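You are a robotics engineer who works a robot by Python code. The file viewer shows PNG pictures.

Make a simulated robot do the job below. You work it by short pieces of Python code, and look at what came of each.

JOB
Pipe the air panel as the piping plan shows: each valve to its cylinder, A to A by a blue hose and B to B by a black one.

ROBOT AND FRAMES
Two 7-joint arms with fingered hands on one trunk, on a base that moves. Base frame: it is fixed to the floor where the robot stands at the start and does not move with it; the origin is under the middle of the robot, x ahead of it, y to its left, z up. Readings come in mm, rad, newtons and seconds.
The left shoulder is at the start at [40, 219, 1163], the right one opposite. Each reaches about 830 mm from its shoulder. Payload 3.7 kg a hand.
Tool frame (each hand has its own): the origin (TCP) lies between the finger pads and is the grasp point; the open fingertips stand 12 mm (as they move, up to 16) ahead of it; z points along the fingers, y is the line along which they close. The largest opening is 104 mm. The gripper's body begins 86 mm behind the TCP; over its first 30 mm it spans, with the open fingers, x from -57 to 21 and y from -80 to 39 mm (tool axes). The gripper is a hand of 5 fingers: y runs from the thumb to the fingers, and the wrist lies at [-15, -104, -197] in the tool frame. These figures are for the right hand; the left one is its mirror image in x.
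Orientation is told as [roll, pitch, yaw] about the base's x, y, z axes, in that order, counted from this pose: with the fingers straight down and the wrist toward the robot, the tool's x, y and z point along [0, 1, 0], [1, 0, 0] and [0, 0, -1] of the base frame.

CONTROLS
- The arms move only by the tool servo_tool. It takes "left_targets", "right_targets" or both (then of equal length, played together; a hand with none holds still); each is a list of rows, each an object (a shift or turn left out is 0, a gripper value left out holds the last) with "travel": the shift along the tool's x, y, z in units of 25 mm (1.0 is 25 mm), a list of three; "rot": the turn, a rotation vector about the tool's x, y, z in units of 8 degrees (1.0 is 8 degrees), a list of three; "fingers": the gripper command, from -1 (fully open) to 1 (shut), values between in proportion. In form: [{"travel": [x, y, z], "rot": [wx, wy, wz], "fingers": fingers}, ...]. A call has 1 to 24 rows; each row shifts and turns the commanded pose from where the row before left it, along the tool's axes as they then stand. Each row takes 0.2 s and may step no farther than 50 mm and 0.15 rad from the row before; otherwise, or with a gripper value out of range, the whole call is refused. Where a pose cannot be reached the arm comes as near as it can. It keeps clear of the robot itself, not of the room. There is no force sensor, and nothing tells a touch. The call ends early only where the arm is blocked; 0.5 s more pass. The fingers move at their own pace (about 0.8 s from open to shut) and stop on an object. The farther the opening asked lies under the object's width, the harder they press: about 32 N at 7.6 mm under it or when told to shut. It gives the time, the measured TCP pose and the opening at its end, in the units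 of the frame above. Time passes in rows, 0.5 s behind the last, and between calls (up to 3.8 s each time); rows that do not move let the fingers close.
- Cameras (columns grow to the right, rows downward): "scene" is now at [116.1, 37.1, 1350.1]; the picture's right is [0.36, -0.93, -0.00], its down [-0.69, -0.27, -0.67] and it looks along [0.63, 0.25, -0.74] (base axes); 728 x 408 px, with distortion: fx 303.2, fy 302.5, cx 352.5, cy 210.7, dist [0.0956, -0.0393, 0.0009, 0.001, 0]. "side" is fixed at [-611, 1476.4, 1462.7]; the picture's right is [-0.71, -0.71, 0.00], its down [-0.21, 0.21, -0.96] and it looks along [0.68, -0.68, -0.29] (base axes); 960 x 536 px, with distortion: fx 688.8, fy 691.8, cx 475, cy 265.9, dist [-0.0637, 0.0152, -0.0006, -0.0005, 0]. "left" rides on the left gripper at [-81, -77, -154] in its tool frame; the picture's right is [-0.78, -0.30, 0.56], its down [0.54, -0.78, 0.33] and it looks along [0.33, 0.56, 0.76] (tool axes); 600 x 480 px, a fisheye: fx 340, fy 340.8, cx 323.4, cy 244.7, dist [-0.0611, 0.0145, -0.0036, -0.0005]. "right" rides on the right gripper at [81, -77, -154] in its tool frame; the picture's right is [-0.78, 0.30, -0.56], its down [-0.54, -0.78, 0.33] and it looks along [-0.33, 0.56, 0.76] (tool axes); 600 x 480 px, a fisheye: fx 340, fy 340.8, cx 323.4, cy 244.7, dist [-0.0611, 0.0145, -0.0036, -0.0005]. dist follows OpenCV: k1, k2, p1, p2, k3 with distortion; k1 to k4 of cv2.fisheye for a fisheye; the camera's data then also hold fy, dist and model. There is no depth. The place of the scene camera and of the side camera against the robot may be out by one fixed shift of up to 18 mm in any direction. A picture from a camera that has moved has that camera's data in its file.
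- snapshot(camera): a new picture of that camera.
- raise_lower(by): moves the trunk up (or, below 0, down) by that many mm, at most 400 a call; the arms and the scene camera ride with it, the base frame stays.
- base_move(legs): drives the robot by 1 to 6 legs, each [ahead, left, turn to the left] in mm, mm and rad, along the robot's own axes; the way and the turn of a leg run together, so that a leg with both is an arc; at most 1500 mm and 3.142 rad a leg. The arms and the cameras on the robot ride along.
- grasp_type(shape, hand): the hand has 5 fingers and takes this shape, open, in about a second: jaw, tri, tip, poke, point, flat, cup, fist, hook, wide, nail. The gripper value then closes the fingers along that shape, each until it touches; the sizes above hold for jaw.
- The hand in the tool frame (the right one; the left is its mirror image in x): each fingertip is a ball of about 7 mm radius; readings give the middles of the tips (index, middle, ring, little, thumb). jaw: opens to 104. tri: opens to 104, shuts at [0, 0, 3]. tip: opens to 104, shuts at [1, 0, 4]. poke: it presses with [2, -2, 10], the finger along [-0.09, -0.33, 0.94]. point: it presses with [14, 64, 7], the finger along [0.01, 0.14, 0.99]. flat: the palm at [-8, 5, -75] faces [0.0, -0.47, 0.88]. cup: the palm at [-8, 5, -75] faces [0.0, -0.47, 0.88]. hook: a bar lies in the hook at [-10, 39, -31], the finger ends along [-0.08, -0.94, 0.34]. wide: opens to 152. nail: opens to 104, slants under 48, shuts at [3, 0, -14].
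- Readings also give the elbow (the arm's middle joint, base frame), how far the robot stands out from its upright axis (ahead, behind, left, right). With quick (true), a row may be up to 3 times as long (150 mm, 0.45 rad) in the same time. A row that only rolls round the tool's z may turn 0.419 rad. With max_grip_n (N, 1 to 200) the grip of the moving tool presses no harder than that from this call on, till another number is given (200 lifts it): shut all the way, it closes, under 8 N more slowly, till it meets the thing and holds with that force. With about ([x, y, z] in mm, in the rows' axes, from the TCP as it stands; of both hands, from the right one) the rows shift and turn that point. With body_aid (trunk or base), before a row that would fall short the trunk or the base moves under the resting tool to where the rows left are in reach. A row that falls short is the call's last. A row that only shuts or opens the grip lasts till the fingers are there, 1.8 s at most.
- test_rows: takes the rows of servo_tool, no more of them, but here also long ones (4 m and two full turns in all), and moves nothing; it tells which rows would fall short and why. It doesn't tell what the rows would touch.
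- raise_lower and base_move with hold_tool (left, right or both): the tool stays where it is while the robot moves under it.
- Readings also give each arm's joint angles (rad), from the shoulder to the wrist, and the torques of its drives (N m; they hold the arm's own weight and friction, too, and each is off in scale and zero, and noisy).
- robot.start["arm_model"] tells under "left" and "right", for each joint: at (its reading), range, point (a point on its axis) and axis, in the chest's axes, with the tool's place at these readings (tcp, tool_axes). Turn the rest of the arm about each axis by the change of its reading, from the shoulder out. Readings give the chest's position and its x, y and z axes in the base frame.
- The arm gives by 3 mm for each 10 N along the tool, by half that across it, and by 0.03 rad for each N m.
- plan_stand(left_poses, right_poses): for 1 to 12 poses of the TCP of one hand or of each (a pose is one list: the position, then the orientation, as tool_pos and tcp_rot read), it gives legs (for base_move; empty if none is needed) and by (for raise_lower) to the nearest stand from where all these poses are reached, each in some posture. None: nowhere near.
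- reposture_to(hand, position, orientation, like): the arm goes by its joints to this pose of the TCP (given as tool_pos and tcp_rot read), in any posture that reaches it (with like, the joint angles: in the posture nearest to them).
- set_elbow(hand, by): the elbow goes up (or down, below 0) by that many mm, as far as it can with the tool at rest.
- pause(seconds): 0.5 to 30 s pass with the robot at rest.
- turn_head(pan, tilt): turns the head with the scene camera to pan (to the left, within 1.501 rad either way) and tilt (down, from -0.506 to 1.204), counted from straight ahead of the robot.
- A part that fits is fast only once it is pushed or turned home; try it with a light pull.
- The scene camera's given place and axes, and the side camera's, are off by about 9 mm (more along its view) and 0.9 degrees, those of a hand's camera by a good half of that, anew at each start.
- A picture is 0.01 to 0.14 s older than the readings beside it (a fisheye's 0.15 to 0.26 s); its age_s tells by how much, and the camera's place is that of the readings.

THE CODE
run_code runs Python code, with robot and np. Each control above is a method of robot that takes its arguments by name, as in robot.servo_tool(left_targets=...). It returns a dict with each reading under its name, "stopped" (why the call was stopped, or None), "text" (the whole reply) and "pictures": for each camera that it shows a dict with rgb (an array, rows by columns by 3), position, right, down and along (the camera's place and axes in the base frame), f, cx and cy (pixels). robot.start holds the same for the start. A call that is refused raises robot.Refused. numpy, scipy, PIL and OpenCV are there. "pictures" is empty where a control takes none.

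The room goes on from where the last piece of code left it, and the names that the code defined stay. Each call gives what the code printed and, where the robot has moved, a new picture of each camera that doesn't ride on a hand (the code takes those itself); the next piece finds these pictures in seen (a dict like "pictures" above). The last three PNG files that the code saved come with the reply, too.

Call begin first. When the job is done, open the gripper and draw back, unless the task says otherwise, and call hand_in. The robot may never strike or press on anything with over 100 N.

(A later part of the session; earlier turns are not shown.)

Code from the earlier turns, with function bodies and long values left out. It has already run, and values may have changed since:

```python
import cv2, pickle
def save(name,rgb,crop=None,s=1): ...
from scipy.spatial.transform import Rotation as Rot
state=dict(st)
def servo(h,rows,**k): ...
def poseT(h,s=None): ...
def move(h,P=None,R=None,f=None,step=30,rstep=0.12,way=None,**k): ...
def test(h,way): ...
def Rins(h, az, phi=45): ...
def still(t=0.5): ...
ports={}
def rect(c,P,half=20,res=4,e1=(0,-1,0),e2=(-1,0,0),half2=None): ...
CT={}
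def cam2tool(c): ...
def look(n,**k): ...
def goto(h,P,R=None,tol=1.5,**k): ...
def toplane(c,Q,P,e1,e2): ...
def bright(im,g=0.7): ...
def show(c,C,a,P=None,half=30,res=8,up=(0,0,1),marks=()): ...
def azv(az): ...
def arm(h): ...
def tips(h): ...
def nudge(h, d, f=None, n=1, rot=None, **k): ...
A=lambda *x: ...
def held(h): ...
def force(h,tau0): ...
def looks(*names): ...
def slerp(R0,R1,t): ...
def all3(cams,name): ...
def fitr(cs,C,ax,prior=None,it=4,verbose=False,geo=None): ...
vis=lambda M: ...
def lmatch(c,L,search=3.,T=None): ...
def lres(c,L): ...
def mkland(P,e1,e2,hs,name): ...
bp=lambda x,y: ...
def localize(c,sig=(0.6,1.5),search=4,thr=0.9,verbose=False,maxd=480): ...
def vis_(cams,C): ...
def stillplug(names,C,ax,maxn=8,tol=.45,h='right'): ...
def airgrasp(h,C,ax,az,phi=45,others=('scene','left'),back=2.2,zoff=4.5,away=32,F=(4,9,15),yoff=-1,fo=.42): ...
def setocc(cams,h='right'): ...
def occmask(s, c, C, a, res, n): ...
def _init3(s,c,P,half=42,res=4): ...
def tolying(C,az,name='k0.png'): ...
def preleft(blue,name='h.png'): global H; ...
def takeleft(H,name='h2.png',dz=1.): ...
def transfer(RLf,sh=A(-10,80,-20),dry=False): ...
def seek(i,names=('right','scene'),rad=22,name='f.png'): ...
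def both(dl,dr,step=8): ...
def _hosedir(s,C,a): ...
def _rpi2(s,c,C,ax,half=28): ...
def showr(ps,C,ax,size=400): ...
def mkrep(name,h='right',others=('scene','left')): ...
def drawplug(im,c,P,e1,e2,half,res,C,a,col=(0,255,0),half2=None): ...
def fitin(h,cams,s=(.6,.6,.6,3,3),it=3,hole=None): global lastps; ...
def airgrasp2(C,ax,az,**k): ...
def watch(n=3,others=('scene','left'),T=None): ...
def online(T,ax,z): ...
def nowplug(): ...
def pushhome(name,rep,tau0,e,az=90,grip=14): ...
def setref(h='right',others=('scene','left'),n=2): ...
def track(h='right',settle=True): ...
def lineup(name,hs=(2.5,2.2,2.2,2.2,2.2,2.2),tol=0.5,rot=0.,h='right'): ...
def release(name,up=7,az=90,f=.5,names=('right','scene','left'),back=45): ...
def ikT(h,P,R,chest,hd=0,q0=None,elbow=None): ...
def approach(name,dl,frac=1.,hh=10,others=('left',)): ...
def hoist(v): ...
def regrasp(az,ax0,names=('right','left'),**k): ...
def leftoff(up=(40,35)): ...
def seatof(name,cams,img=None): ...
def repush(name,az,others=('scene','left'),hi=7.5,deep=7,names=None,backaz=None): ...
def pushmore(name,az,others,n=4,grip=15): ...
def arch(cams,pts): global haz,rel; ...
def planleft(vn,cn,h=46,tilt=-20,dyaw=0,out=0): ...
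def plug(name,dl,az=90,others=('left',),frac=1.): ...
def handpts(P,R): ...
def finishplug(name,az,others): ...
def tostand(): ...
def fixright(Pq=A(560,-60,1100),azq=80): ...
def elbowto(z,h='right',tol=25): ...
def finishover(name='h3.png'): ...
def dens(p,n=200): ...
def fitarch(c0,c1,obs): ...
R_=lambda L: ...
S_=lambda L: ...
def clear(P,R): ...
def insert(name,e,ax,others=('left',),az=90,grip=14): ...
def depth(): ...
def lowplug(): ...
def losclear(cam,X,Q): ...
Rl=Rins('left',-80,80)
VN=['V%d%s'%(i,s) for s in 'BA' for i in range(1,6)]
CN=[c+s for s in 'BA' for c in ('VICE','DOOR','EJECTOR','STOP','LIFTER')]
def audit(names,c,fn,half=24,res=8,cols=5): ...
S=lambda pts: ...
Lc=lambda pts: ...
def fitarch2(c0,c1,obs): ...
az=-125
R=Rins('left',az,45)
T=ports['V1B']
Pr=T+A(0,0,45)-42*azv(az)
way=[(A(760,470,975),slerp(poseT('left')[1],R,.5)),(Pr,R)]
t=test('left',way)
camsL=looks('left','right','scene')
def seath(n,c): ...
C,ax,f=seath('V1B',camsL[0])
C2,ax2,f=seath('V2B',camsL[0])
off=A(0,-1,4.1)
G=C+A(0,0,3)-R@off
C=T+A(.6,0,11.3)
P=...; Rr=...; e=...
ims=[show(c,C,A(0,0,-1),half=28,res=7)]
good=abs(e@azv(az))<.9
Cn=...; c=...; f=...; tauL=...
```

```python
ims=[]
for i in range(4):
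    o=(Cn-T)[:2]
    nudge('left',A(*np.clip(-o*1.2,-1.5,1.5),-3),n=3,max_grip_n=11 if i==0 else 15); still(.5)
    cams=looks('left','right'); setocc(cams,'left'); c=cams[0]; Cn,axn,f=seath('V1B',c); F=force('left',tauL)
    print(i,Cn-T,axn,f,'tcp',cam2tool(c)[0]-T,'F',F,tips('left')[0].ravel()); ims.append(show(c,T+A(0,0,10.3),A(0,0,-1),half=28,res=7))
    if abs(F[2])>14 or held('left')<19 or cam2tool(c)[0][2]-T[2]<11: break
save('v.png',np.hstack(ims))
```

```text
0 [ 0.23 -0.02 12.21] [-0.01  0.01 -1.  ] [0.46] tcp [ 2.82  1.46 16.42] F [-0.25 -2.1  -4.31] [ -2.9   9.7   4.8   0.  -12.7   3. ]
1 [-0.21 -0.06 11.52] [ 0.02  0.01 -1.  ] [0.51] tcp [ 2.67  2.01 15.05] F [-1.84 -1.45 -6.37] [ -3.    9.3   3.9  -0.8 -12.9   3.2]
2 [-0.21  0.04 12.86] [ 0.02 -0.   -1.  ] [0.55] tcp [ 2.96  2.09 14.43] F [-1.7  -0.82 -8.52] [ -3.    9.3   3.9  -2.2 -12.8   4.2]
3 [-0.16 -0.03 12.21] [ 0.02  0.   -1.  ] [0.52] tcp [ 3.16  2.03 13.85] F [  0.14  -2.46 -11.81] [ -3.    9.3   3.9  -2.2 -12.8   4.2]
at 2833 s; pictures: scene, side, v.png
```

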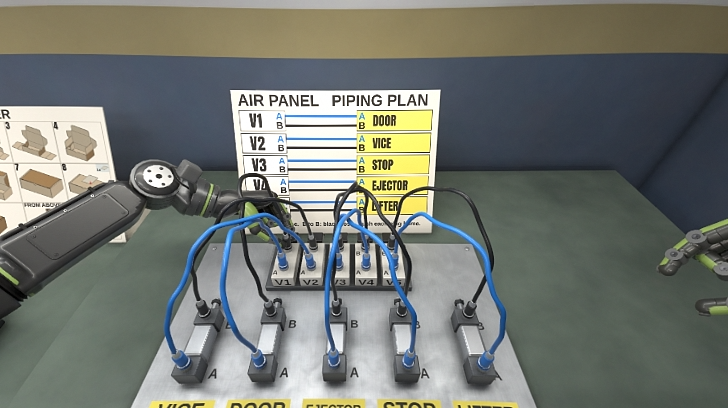

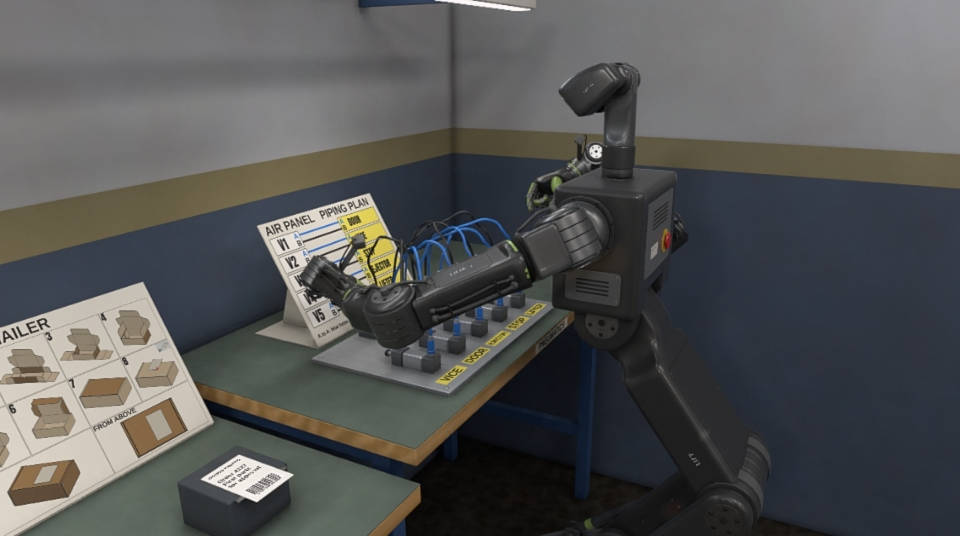

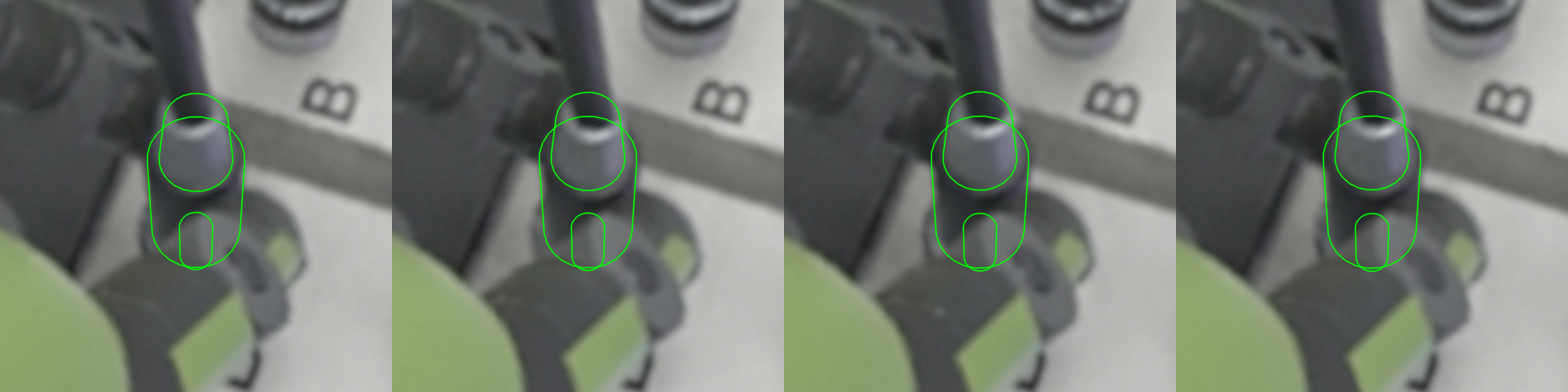

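```python
ims=[ims[-1]]
for i in range(3):
    nudge('left',A(0,0,-3),n=3,max_grip_n=17); still(.5)
    cams=looks('left','right'); setocc(cams,'left'); c=cams[0]; Cn,axn,f=seath('V1B',c); F=force('left',tauL)
    print(i,Cn-T,axn,f,'tcp',cam2tool(c)[0]-T,'F',F,tips('left')[0].ravel()); ims.append(show(c,T+A(0,0,10.3),A(0,0,-1),half=28,res=7))
    if abs(F[2])>17 or held('left')<19 or cam2tool(c)[0][2]-T[2]<10: break
save('v.png',np.hstack(ims))
```

```text
0 [-0.13  0.11 12.48] [ 0.01 -0.01 -1.  ] [0.55] tcp [ 3.86  1.58 12.29] F [ -1.14  -0.26 -14.68] [ -1.2   8.1   4.4  -3.1 -13.7   3.3]
1 [-0.14  0.02 11.79] [ 0.02  0.   -1.  ] [0.63] tcp [ 3.82  1.23 11.71] F [ -2.29  -1.75 -17.15] [ -1.2   8.1   4.4  -3.1 -13.7   3.3]
at 2837 s; pictures: scene, side, v.png
```

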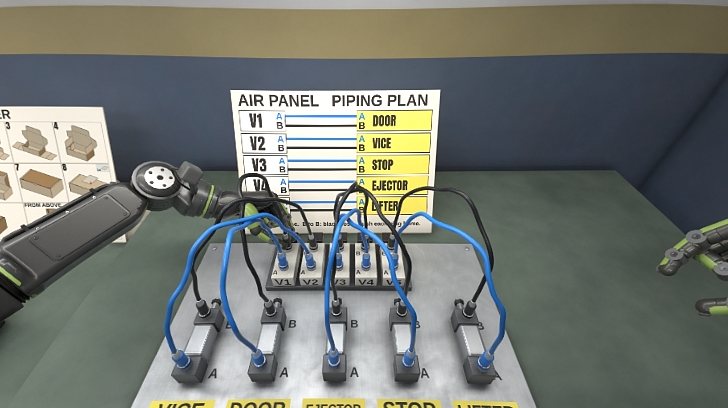

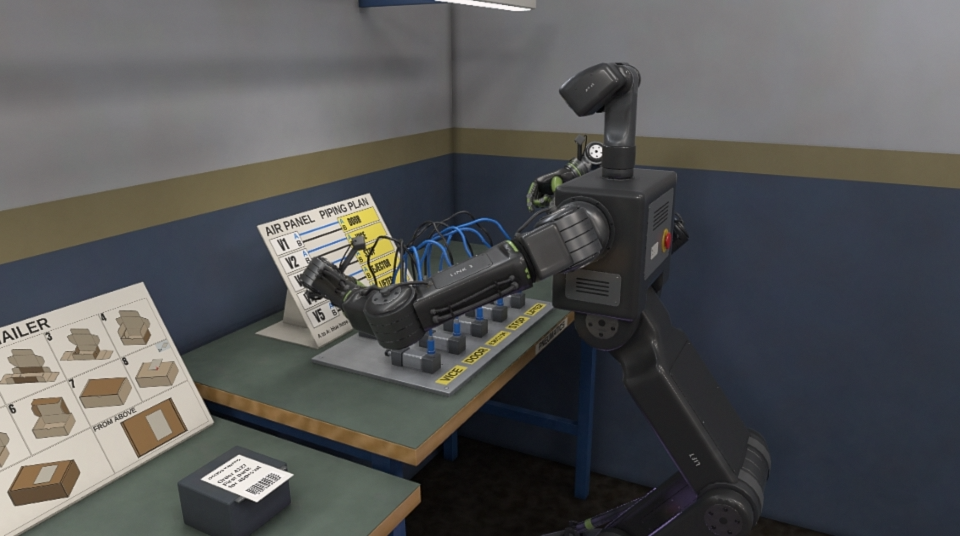

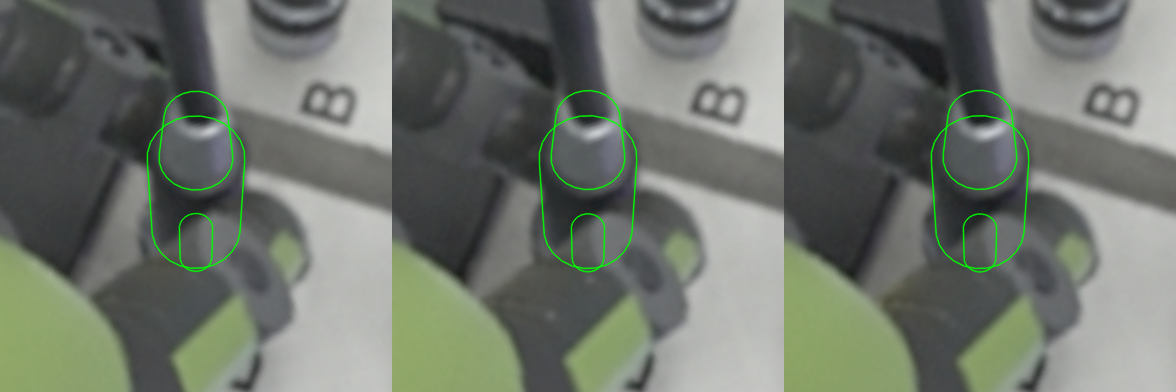

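```python
for i in range(4):
    nudge('left',A(0,0,4 if i==0 else 2.5),n=2); F=force('left',tauL); print(F,poseT('left')[0]-T)
    if F[2]>-4: break
servo('left',[{'fingers':.45},{},{}],max_grip_n=4); print(poseT('left')[0]-T)
nudge('left',-42*azv(az)+A(0,0,30),n=5); arm('left')
cams=looks('left','right'); setocc(cams,'left'); print(seath('V1B',cams[0])[0]-T,seath('V1B',cams[0])[1])
R2=Rins('left',-108,75)
move('left',way=[(A(762,465,978),slerp(R,R2,.5)),(A(775,490,975),R2)],step=12,rstep=.08); arm('left')
camsL=looks('left','right','scene'); setocc(camsL,'left'); audit(['V1B','V2B','V3B','V1A','V2A'],camsL[0],'v.png',half=24,res=8,cols=5)
```

```text
[ -3.57   0.29 -10.84] [ 3.82  1.78 11.55]
[-4.08  0.66 -8.34] [ 3.44  0.53 11.95]
[-3.94  1.17 -3.46] [ 3.22  0.5  12.45]
[0.77 1.04 9.25]
left q [ 1.15  0.72 -1.09  1.18  2.08 -1.14 -0.15] elbow [ 480.27  692.54 1072.9 ] tcp [758.33 423.07 949.6 ] w 31.1
[-0.02 -0.27 10.  ] [ 0.01  0.03 -1.  ]
left q [ 0.94  0.79 -0.88  1.    2.48 -1.15 -0.13] elbow [ 447.88  716.25 1036.4 ] tcp [776.89 490.28 975.1 ] w 31.1
V1B left 10.9 [0.51]
V2B left 14.8 [0.84]
V3B left 13.1 [0.8]
V1A left 10.4 [0.68]
V2A left 11.5 [0.68]
at 2845 s; pictures: scene, side, v.png
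```

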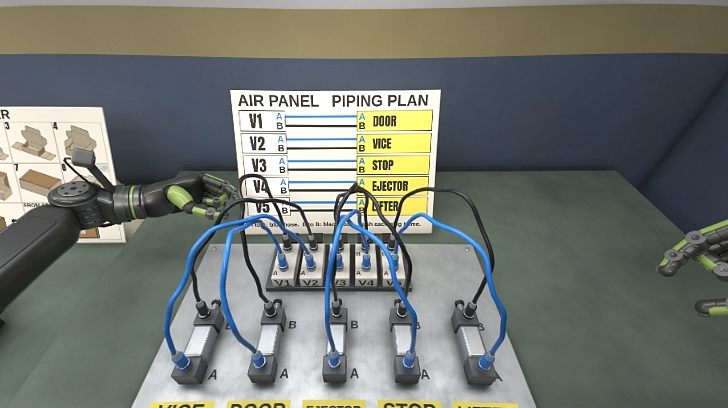

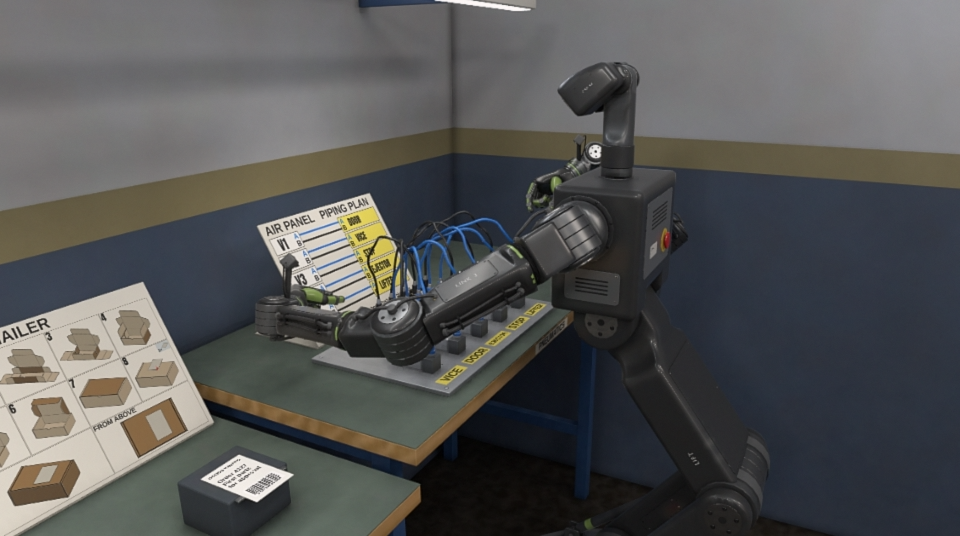

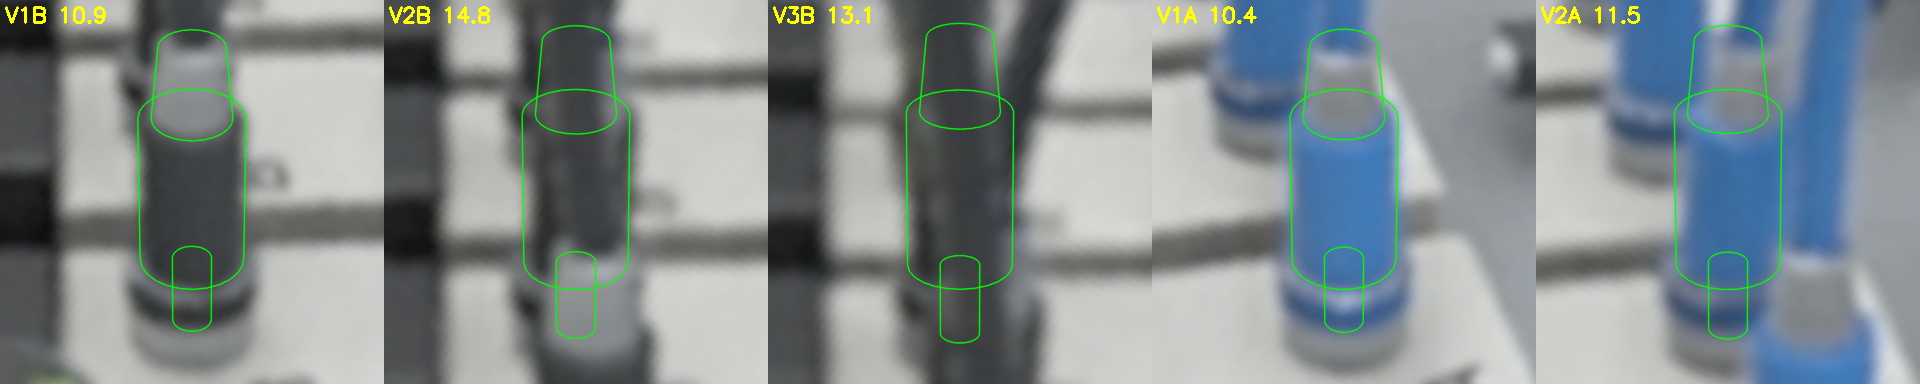

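```python
move('left',way=[(A(755,530,985),slerp(R2,Rl,.5)),(A(720,545,985),Rl)],step=12,rstep=.08); arm('left')
camsL=looks('left','right','scene'); setocc(camsL,'left'); audit(VN,camsL[0],'v.png')
R3=Rins('left',-125,75); way=[(A(690,600,990),slerp(Rl,R3,.5)),(A(665,600,985),R3)]
t=test('left',way); w=way[-1]; print(t[:100],'wrist',w[0]+w[1]@A(15,-104,-197),'cam',w[0]+w[1]@A(-81,-77,-154))
if t.startswith('every'):
    move('left',way=way,step=14,rstep=.09); arm('left')
    camsC=looks('left','right','scene'); setocc(camsC,'left'); audit(CN,camsC[0],'c.png'); all3(camsC,'a.png')
```

```text
left q [ 0.21  1.14 -0.37  1.71  2.54 -0.46  0.  ] elbow [ 293.21  783.93 1034.7 ] tcp [719.7  547.09 983.8 ] w 31.1
V1B left 11.0 [0.62]
V2B left 10.7 [0.46]
V3B left 11.3 [0.47]
V4B left 10.2 [0.58]
V5B left 10.3 [0.62]
V1A left 10.2 [0.65]
V2A left 10.6 [1.17]
V3A left 9.9 [0.78]
V4A left 9.6 [0.66]
V5A left 9.5 [0.7]
every row is in reach
left fingertips at the last pose, as now bent (base frame): [[481.0, 756.0, 98 wrist [ 691.18  818.71 1021.5 ] cam [ 675.22  748.84 1103.1 ]
left q [ 0.8   0.88 -0.53  0.92  2.33 -1.74 -0.19] elbow [ 409.82  738.13 1030.3 ] tcp [666.03 598.31 985.  ] w 31.0
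VICEB left 12.1 [0.56]
DOORB left 11.9 [0.57]
EJECTORB left 11.1 [0.38]
STOPB left 11.0 [0.31]
LIFTERB left 11.4 [0.31]
VICEA left 10.5 [0.69]
DOORA left 10.3 [0.62]
EJECTORA left 10.1 [0.66]
STOPA left 2.8 [0.49]
LIFTERA left 11.1 [0.36]
at 2851 s; pictures: scene, side, v.png, c.png, a.png
```

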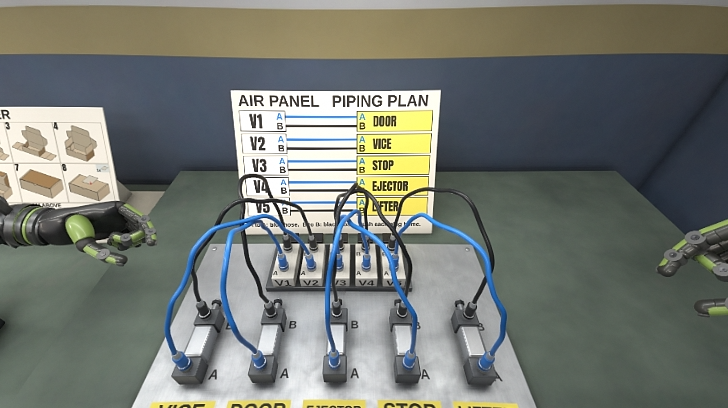

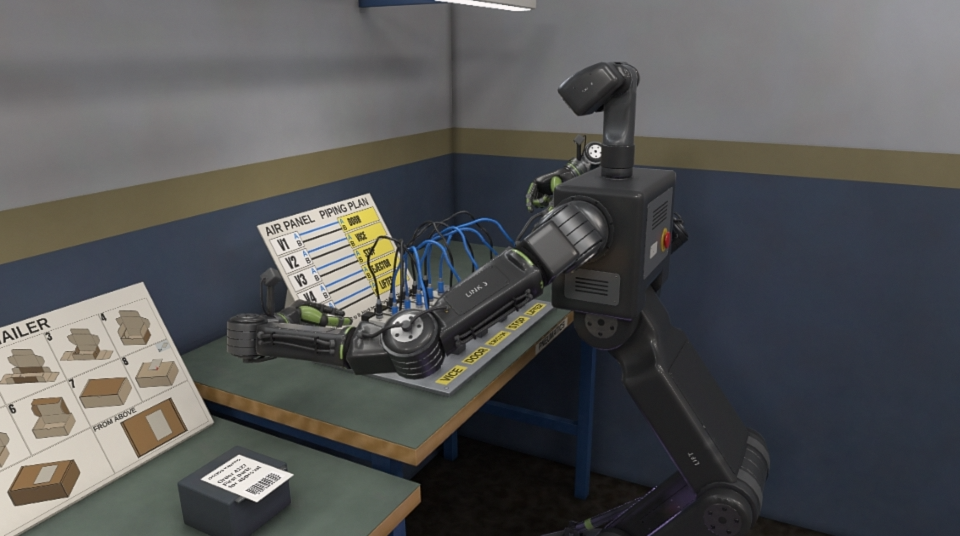

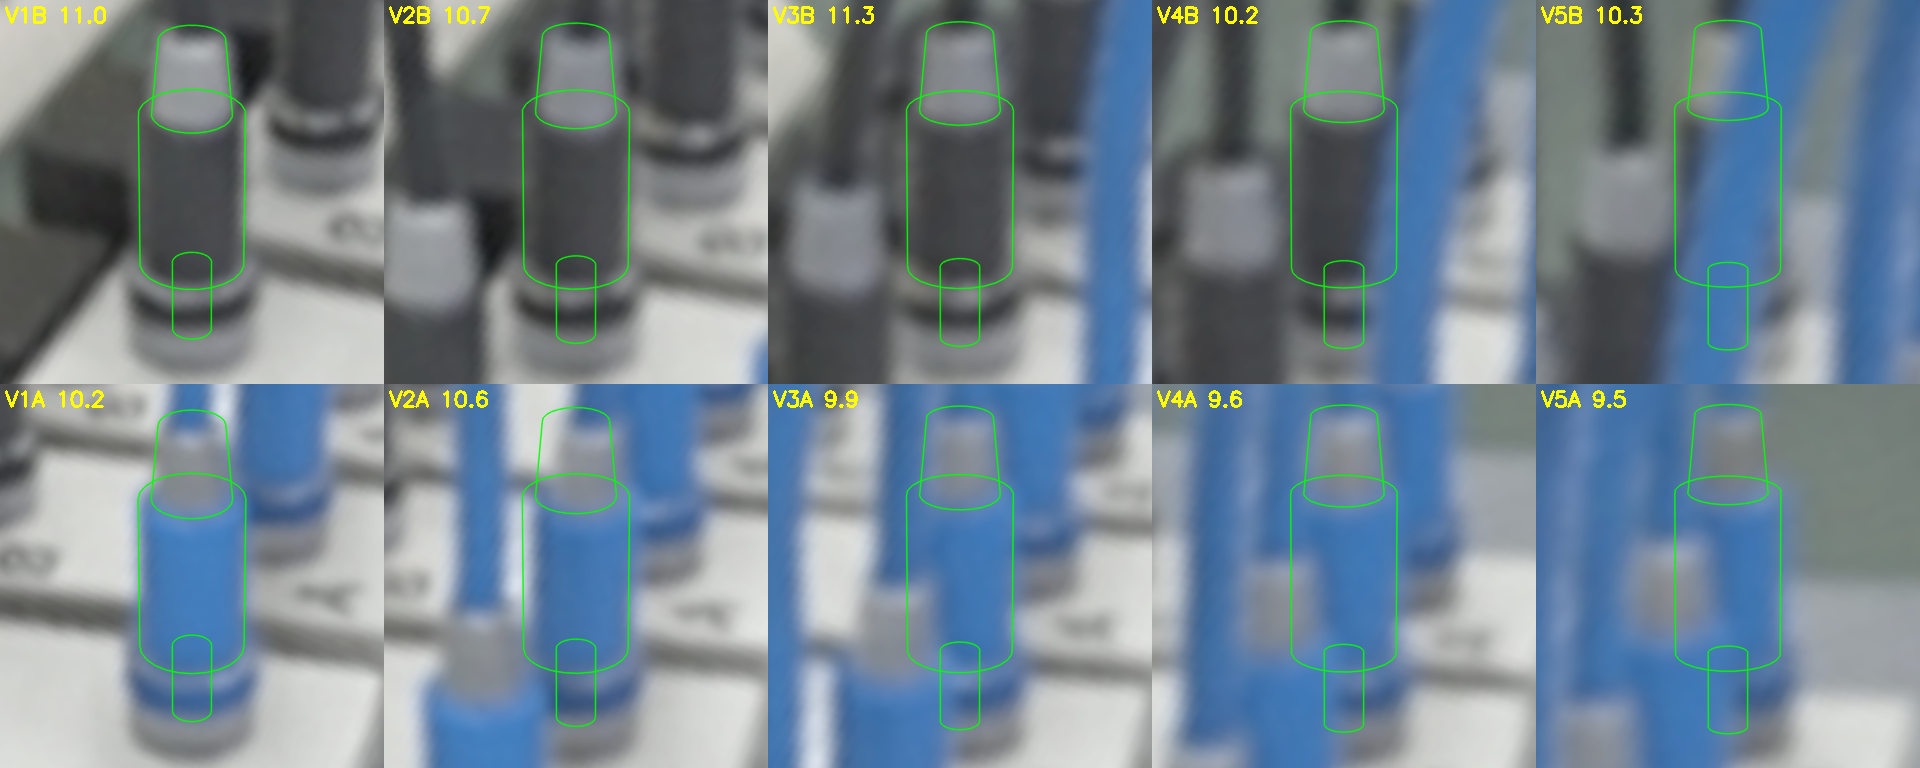

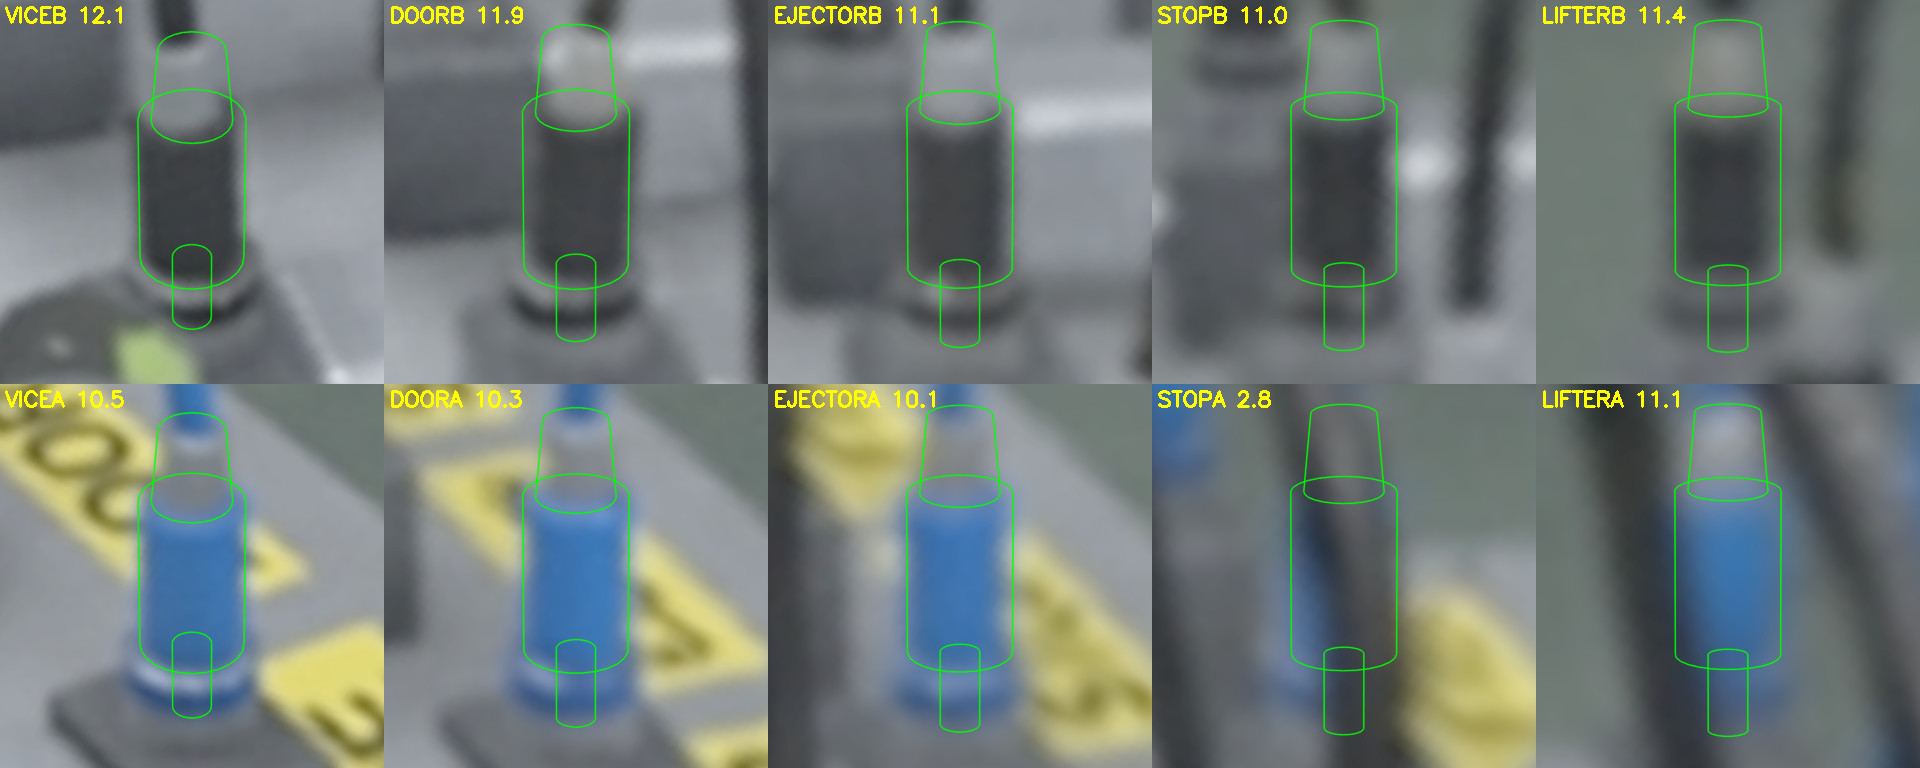

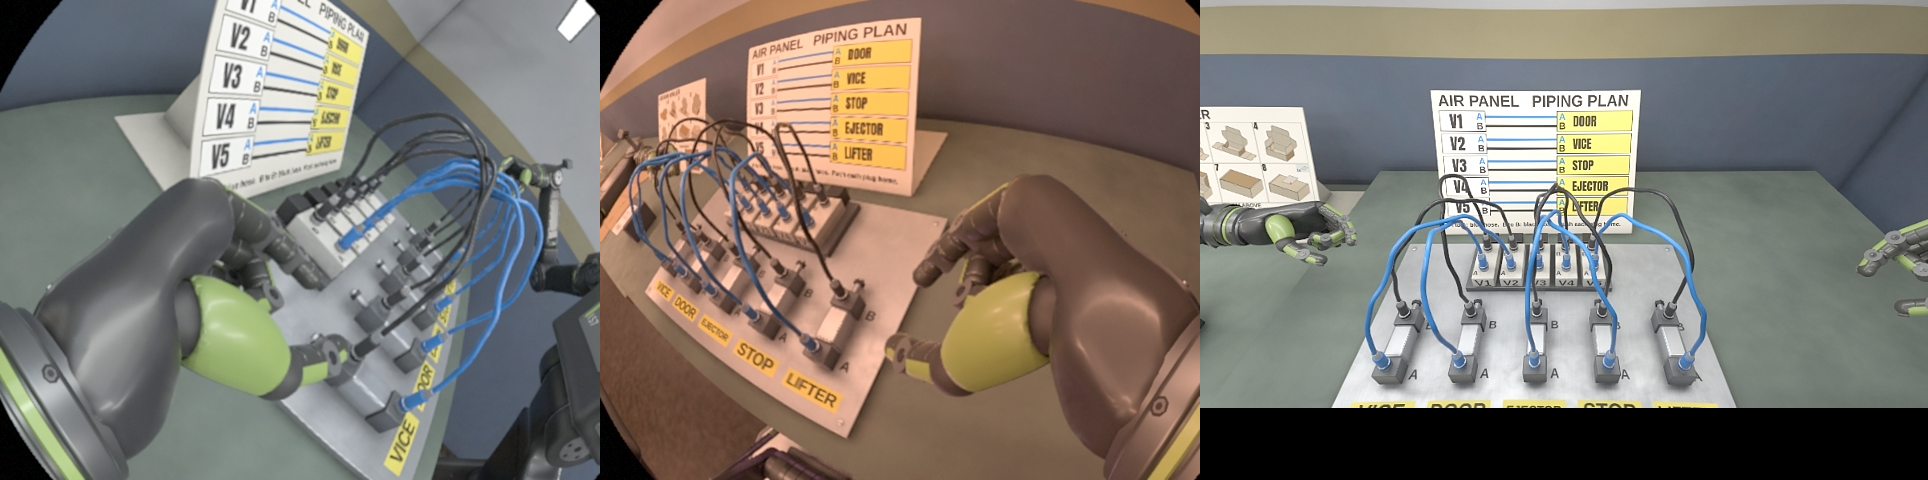

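```python
R4=Rins('left',-75,78); way=[(A(630,610,990),slerp(R3,R4,.5)),(A(585,580,965),R4)]
t=test('left',way); w=way[-1]; print(t[:60],'wrist',w[0]+w[1]@A(15,-104,-197),'cam',w[0]+w[1]@A(-81,-77,-154))
R5=Rins('right',85,75); wr=[(A(560,-60,1030),slerp(poseT('right')[1],R5,.5)),(A(575,-10,975),R5)]
t2=test('right',wr); w=wr[-1]; print(t2[:60],'wrist',w[0]+w[1]@A(-15,-104,-197),'cam',w[0]+w[1]@A(81,-77,-154))
if t.startswith('every'): move('left',way=way,step=14,rstep=.09); arm('left')
if t2.startswith('every'): move('right',way=wr,step=14,rstep=.09); arm('right')
camsD=looks('left','right','scene'); setocc(camsD,'left'); audit(CN,camsD[0],'c.png'); setocc(camsD,'right'); audit(CN,camsD[1],'d.png'); all3(camsD,'a.png')
for n in CN:
    T=ports[n]; cs=vis_([camsC[0],camsD[0]] if ports[n][1]>280 else [camsD[1]],T)+[camsD[2]]
    C,ax,f,ps=fitr(cs,T+A(0,0,10.5),A(0,0,-1),prior=lambda Cc,a:np.r_[(Cc+15*a-T)[:2]/.1]); print(n,C-T,'tilt',np.degrees(np.arccos(-ax[2])).round(1),ax,f)
```

```text
every row is in reach
left fingertips at the last pose, as n wrist [433.86 742.22 991.29] cam [ 476.    689.31 1076.25]
every row is in reach
right fingertips at the last pose, as  wrist [ 454.47 -194.37 1011.5 ] cam [ 487.16 -130.59 1093.1 ]
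left q [-0.7   0.9   0.51  2.05  2.28 -0.58  0.1 ] elbow [ 140.    747.95 1011.2 ] tcp [583.51 580.46 966.  ] w 31.0
right q [-0.26  0.53  0.62  2.    1.81 -1.24  0.38] elbow [ 195.39 -109.62  905.  ] tcp [576.4   -9.86 974.  ] w 27.8
VICEB left 12.0 [0.56]
DOORB left 11.5 [0.58]
EJECTORB left 9.0 [0.92]
STOPB left 10.9 [0.39]
LIFTERB left 11.0 [0.26]
VICEA left 10.8 [0.64]
DOORA left 10.6 [0.53]
EJECTORA left 11.3 [0.61]
STOPA left 11.1 [0.62]
LIFTERA left 11.2 [0.36]
VICEB right 11.4 [0.39]
DOORB right 11.3 [0.51]
EJECTORB right 10.7 [0.63]
STOPB right 11.0 [0.47]
LIFTERB right 10.3 [0.26]
VICEA right 13.3 [0.52]
DOORA right 10.4 [0.55]
EJECTORA right 10.5 [0.61]
STOPA right 10.6 [0.48]
LIFTERA right 10.8 [0.45]
VICEB [ 0.56 -0.78 11.08] tilt 3.5 [-0.04  0.05 -1.  ] [0.44, 1.11, 0.91]
DOORB [-1.03 -0.18 11.19] tilt 3.5 [ 0.06  0.01 -1.  ] [0.44, 0.39, 1.07]
EJECTORB [0.44 0.18 9.64] tilt 2.0 [-0.03 -0.01 -1.  ] [0.45, 0.88, 1.47]
STOPB [-0.47 -0.61 11.71] tilt 3.1 [ 0.02  0.05 -1.  ] [0.43, 1.43]
LIFTERB [-0.04  0.12 10.07] tilt 0.5 [ 0.   -0.01 -1.  ] [0.26, 0.91]
VICEA [ 0.03 -0.   10.65] tilt 0.2 [-0. -0. -1.] [0.71, 0.64, 0.83]
DOORA [-0.25 -0.   10.54] tilt 0.2 [ 0.  0. -1.] [0.61, 0.49, 1.11]
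EJECTORA [ 0.4   0.04 10.43] tilt 1.7 [-0.03 -0.   -1.  ] [0.58, 0.56, 1.11]
STOPA [ 0.03  0.13 10.67] tilt 0.3 [ 0.01  0.   -1.  ] [0.48, 0.93]
LIFTERA [ 0.12  0.26 10.56] tilt 0.1 [ 0.  0. -1.] [0.43, 0.72]
at 2858 s; pictures: scene, side, c.png, d.png, a.png
```

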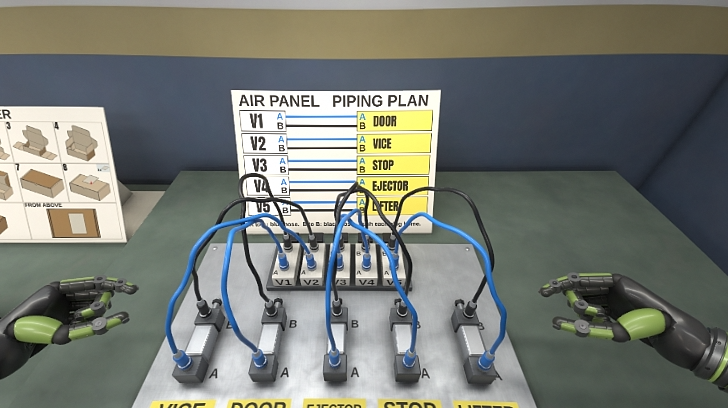

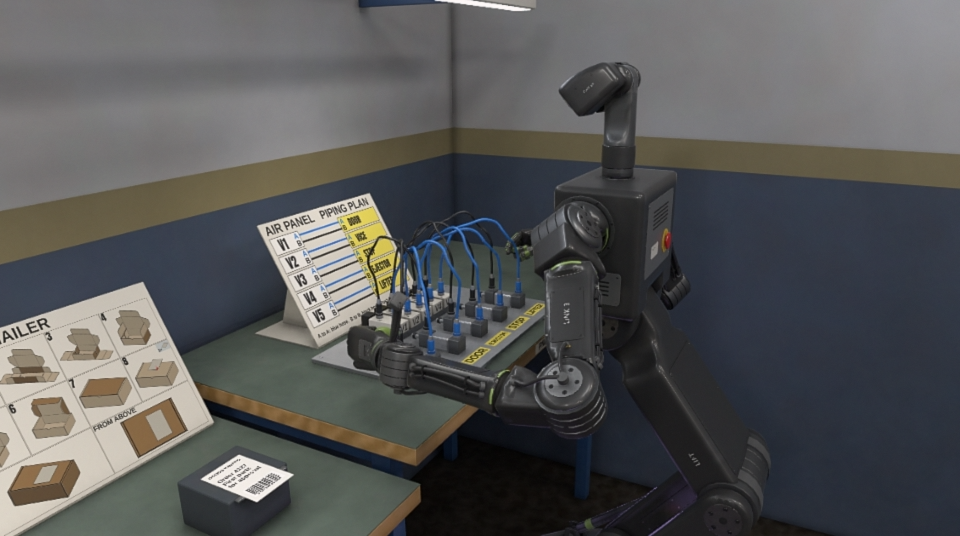

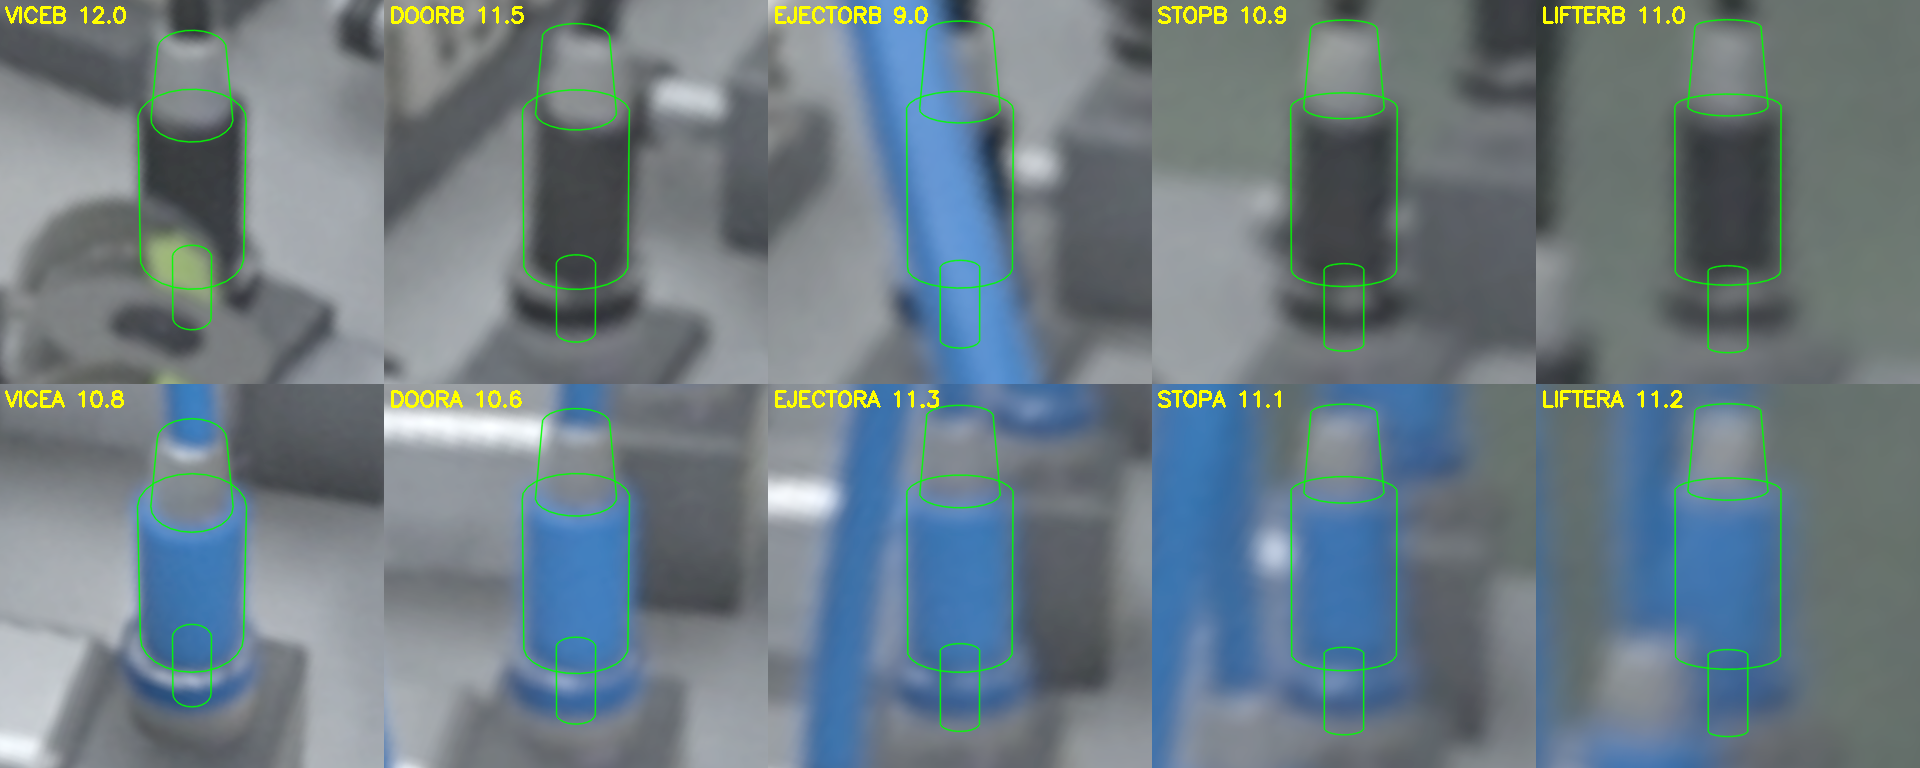

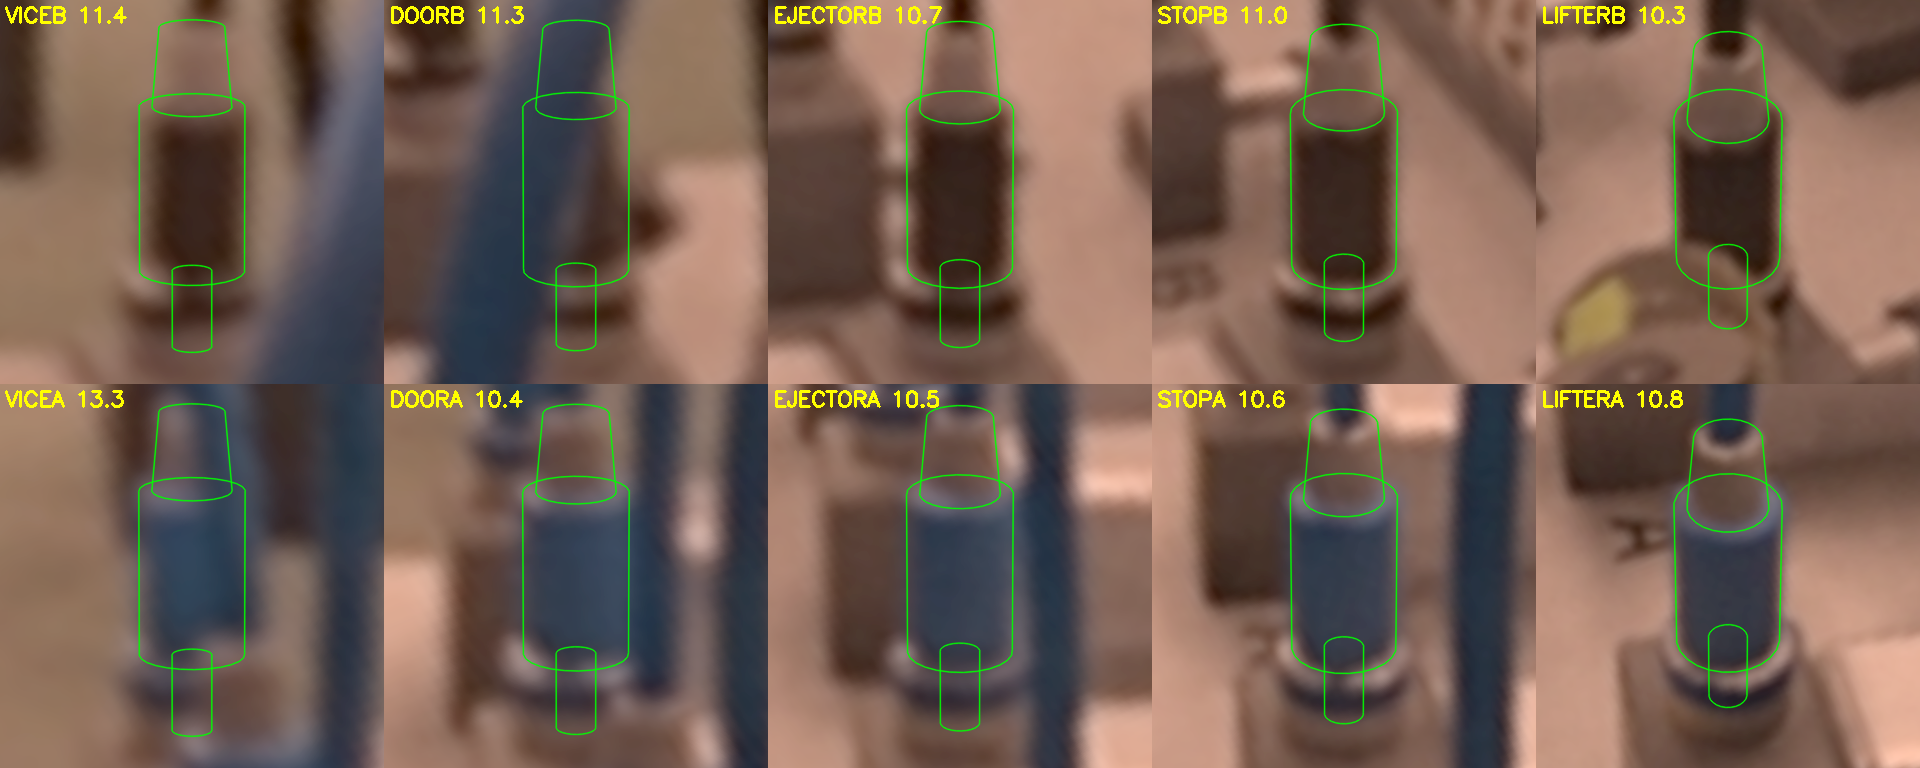

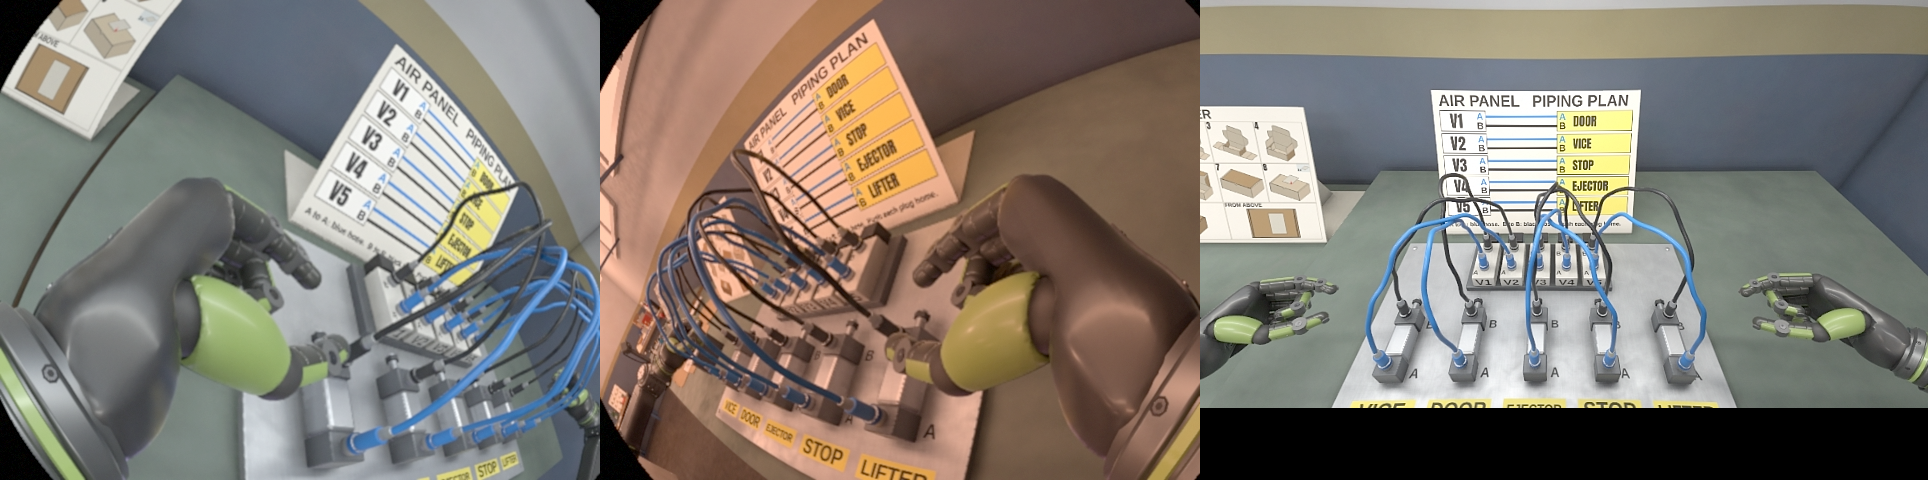

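```python
R6=Rins('right',82,75); wr=[(A(640,-50,1000),R6),(A(735,20,990),R6),(A(738,70,970),R6)]
t2=test('right',wr); w=wr[-1]; print(t2[:60],'wrist',w[0]+w[1]@A(-15,-104,-197),'cam',w[0]+w[1]@A(81,-77,-154))
if t2.startswith('every'):
    move('right',*wr[0],step=16,rstep=.09); elbowto(1020); arm('right'); move('right',way=wr[1:],step=14,rstep=.09); arm('right')
    camsE=looks('left','right','scene'); setocc(camsE,'right'); audit(VN,camsE[1],'v.png'); all3(camsE,'a.png')
```

```text
every row is in reach
right fingertips at the last pose, as  wrist [ 607.99 -107.81 1006.5 ] cam [ 643.96  -45.83 1088.1 ]
right q [-0.32  1.03  0.38  1.8   2.24 -0.83  0.21] elbow [ 219.57 -217.61 1014.9 ] tcp [639.89 -52.9  998.8 ] w 28.0
miss right [-0.82 -2.98 -0.8 ] 0.3
right q [ 0.31  0.92 -0.35  1.73  1.89 -0.54  0.47] elbow [ 328.32 -187.17  983.2 ] tcp [738.82  72.98 970.8 ] w 28.0
V1B right 11.1 [0.59]
V2B right 12.9 [0.74]
V3B right 11.1 [0.46]
V4B right 10.7 [0.52]
V5B right 11.1 [0.79]
V1A right 6.2 [0.83]
V2A right 10.5 [0.81]
V3A right 10.3 [0.82]
V4A right 10.9 [0.84]
V5A right 10.2 [0.73]
at 2864 s; pictures: scene, side, v.png, a.png
```

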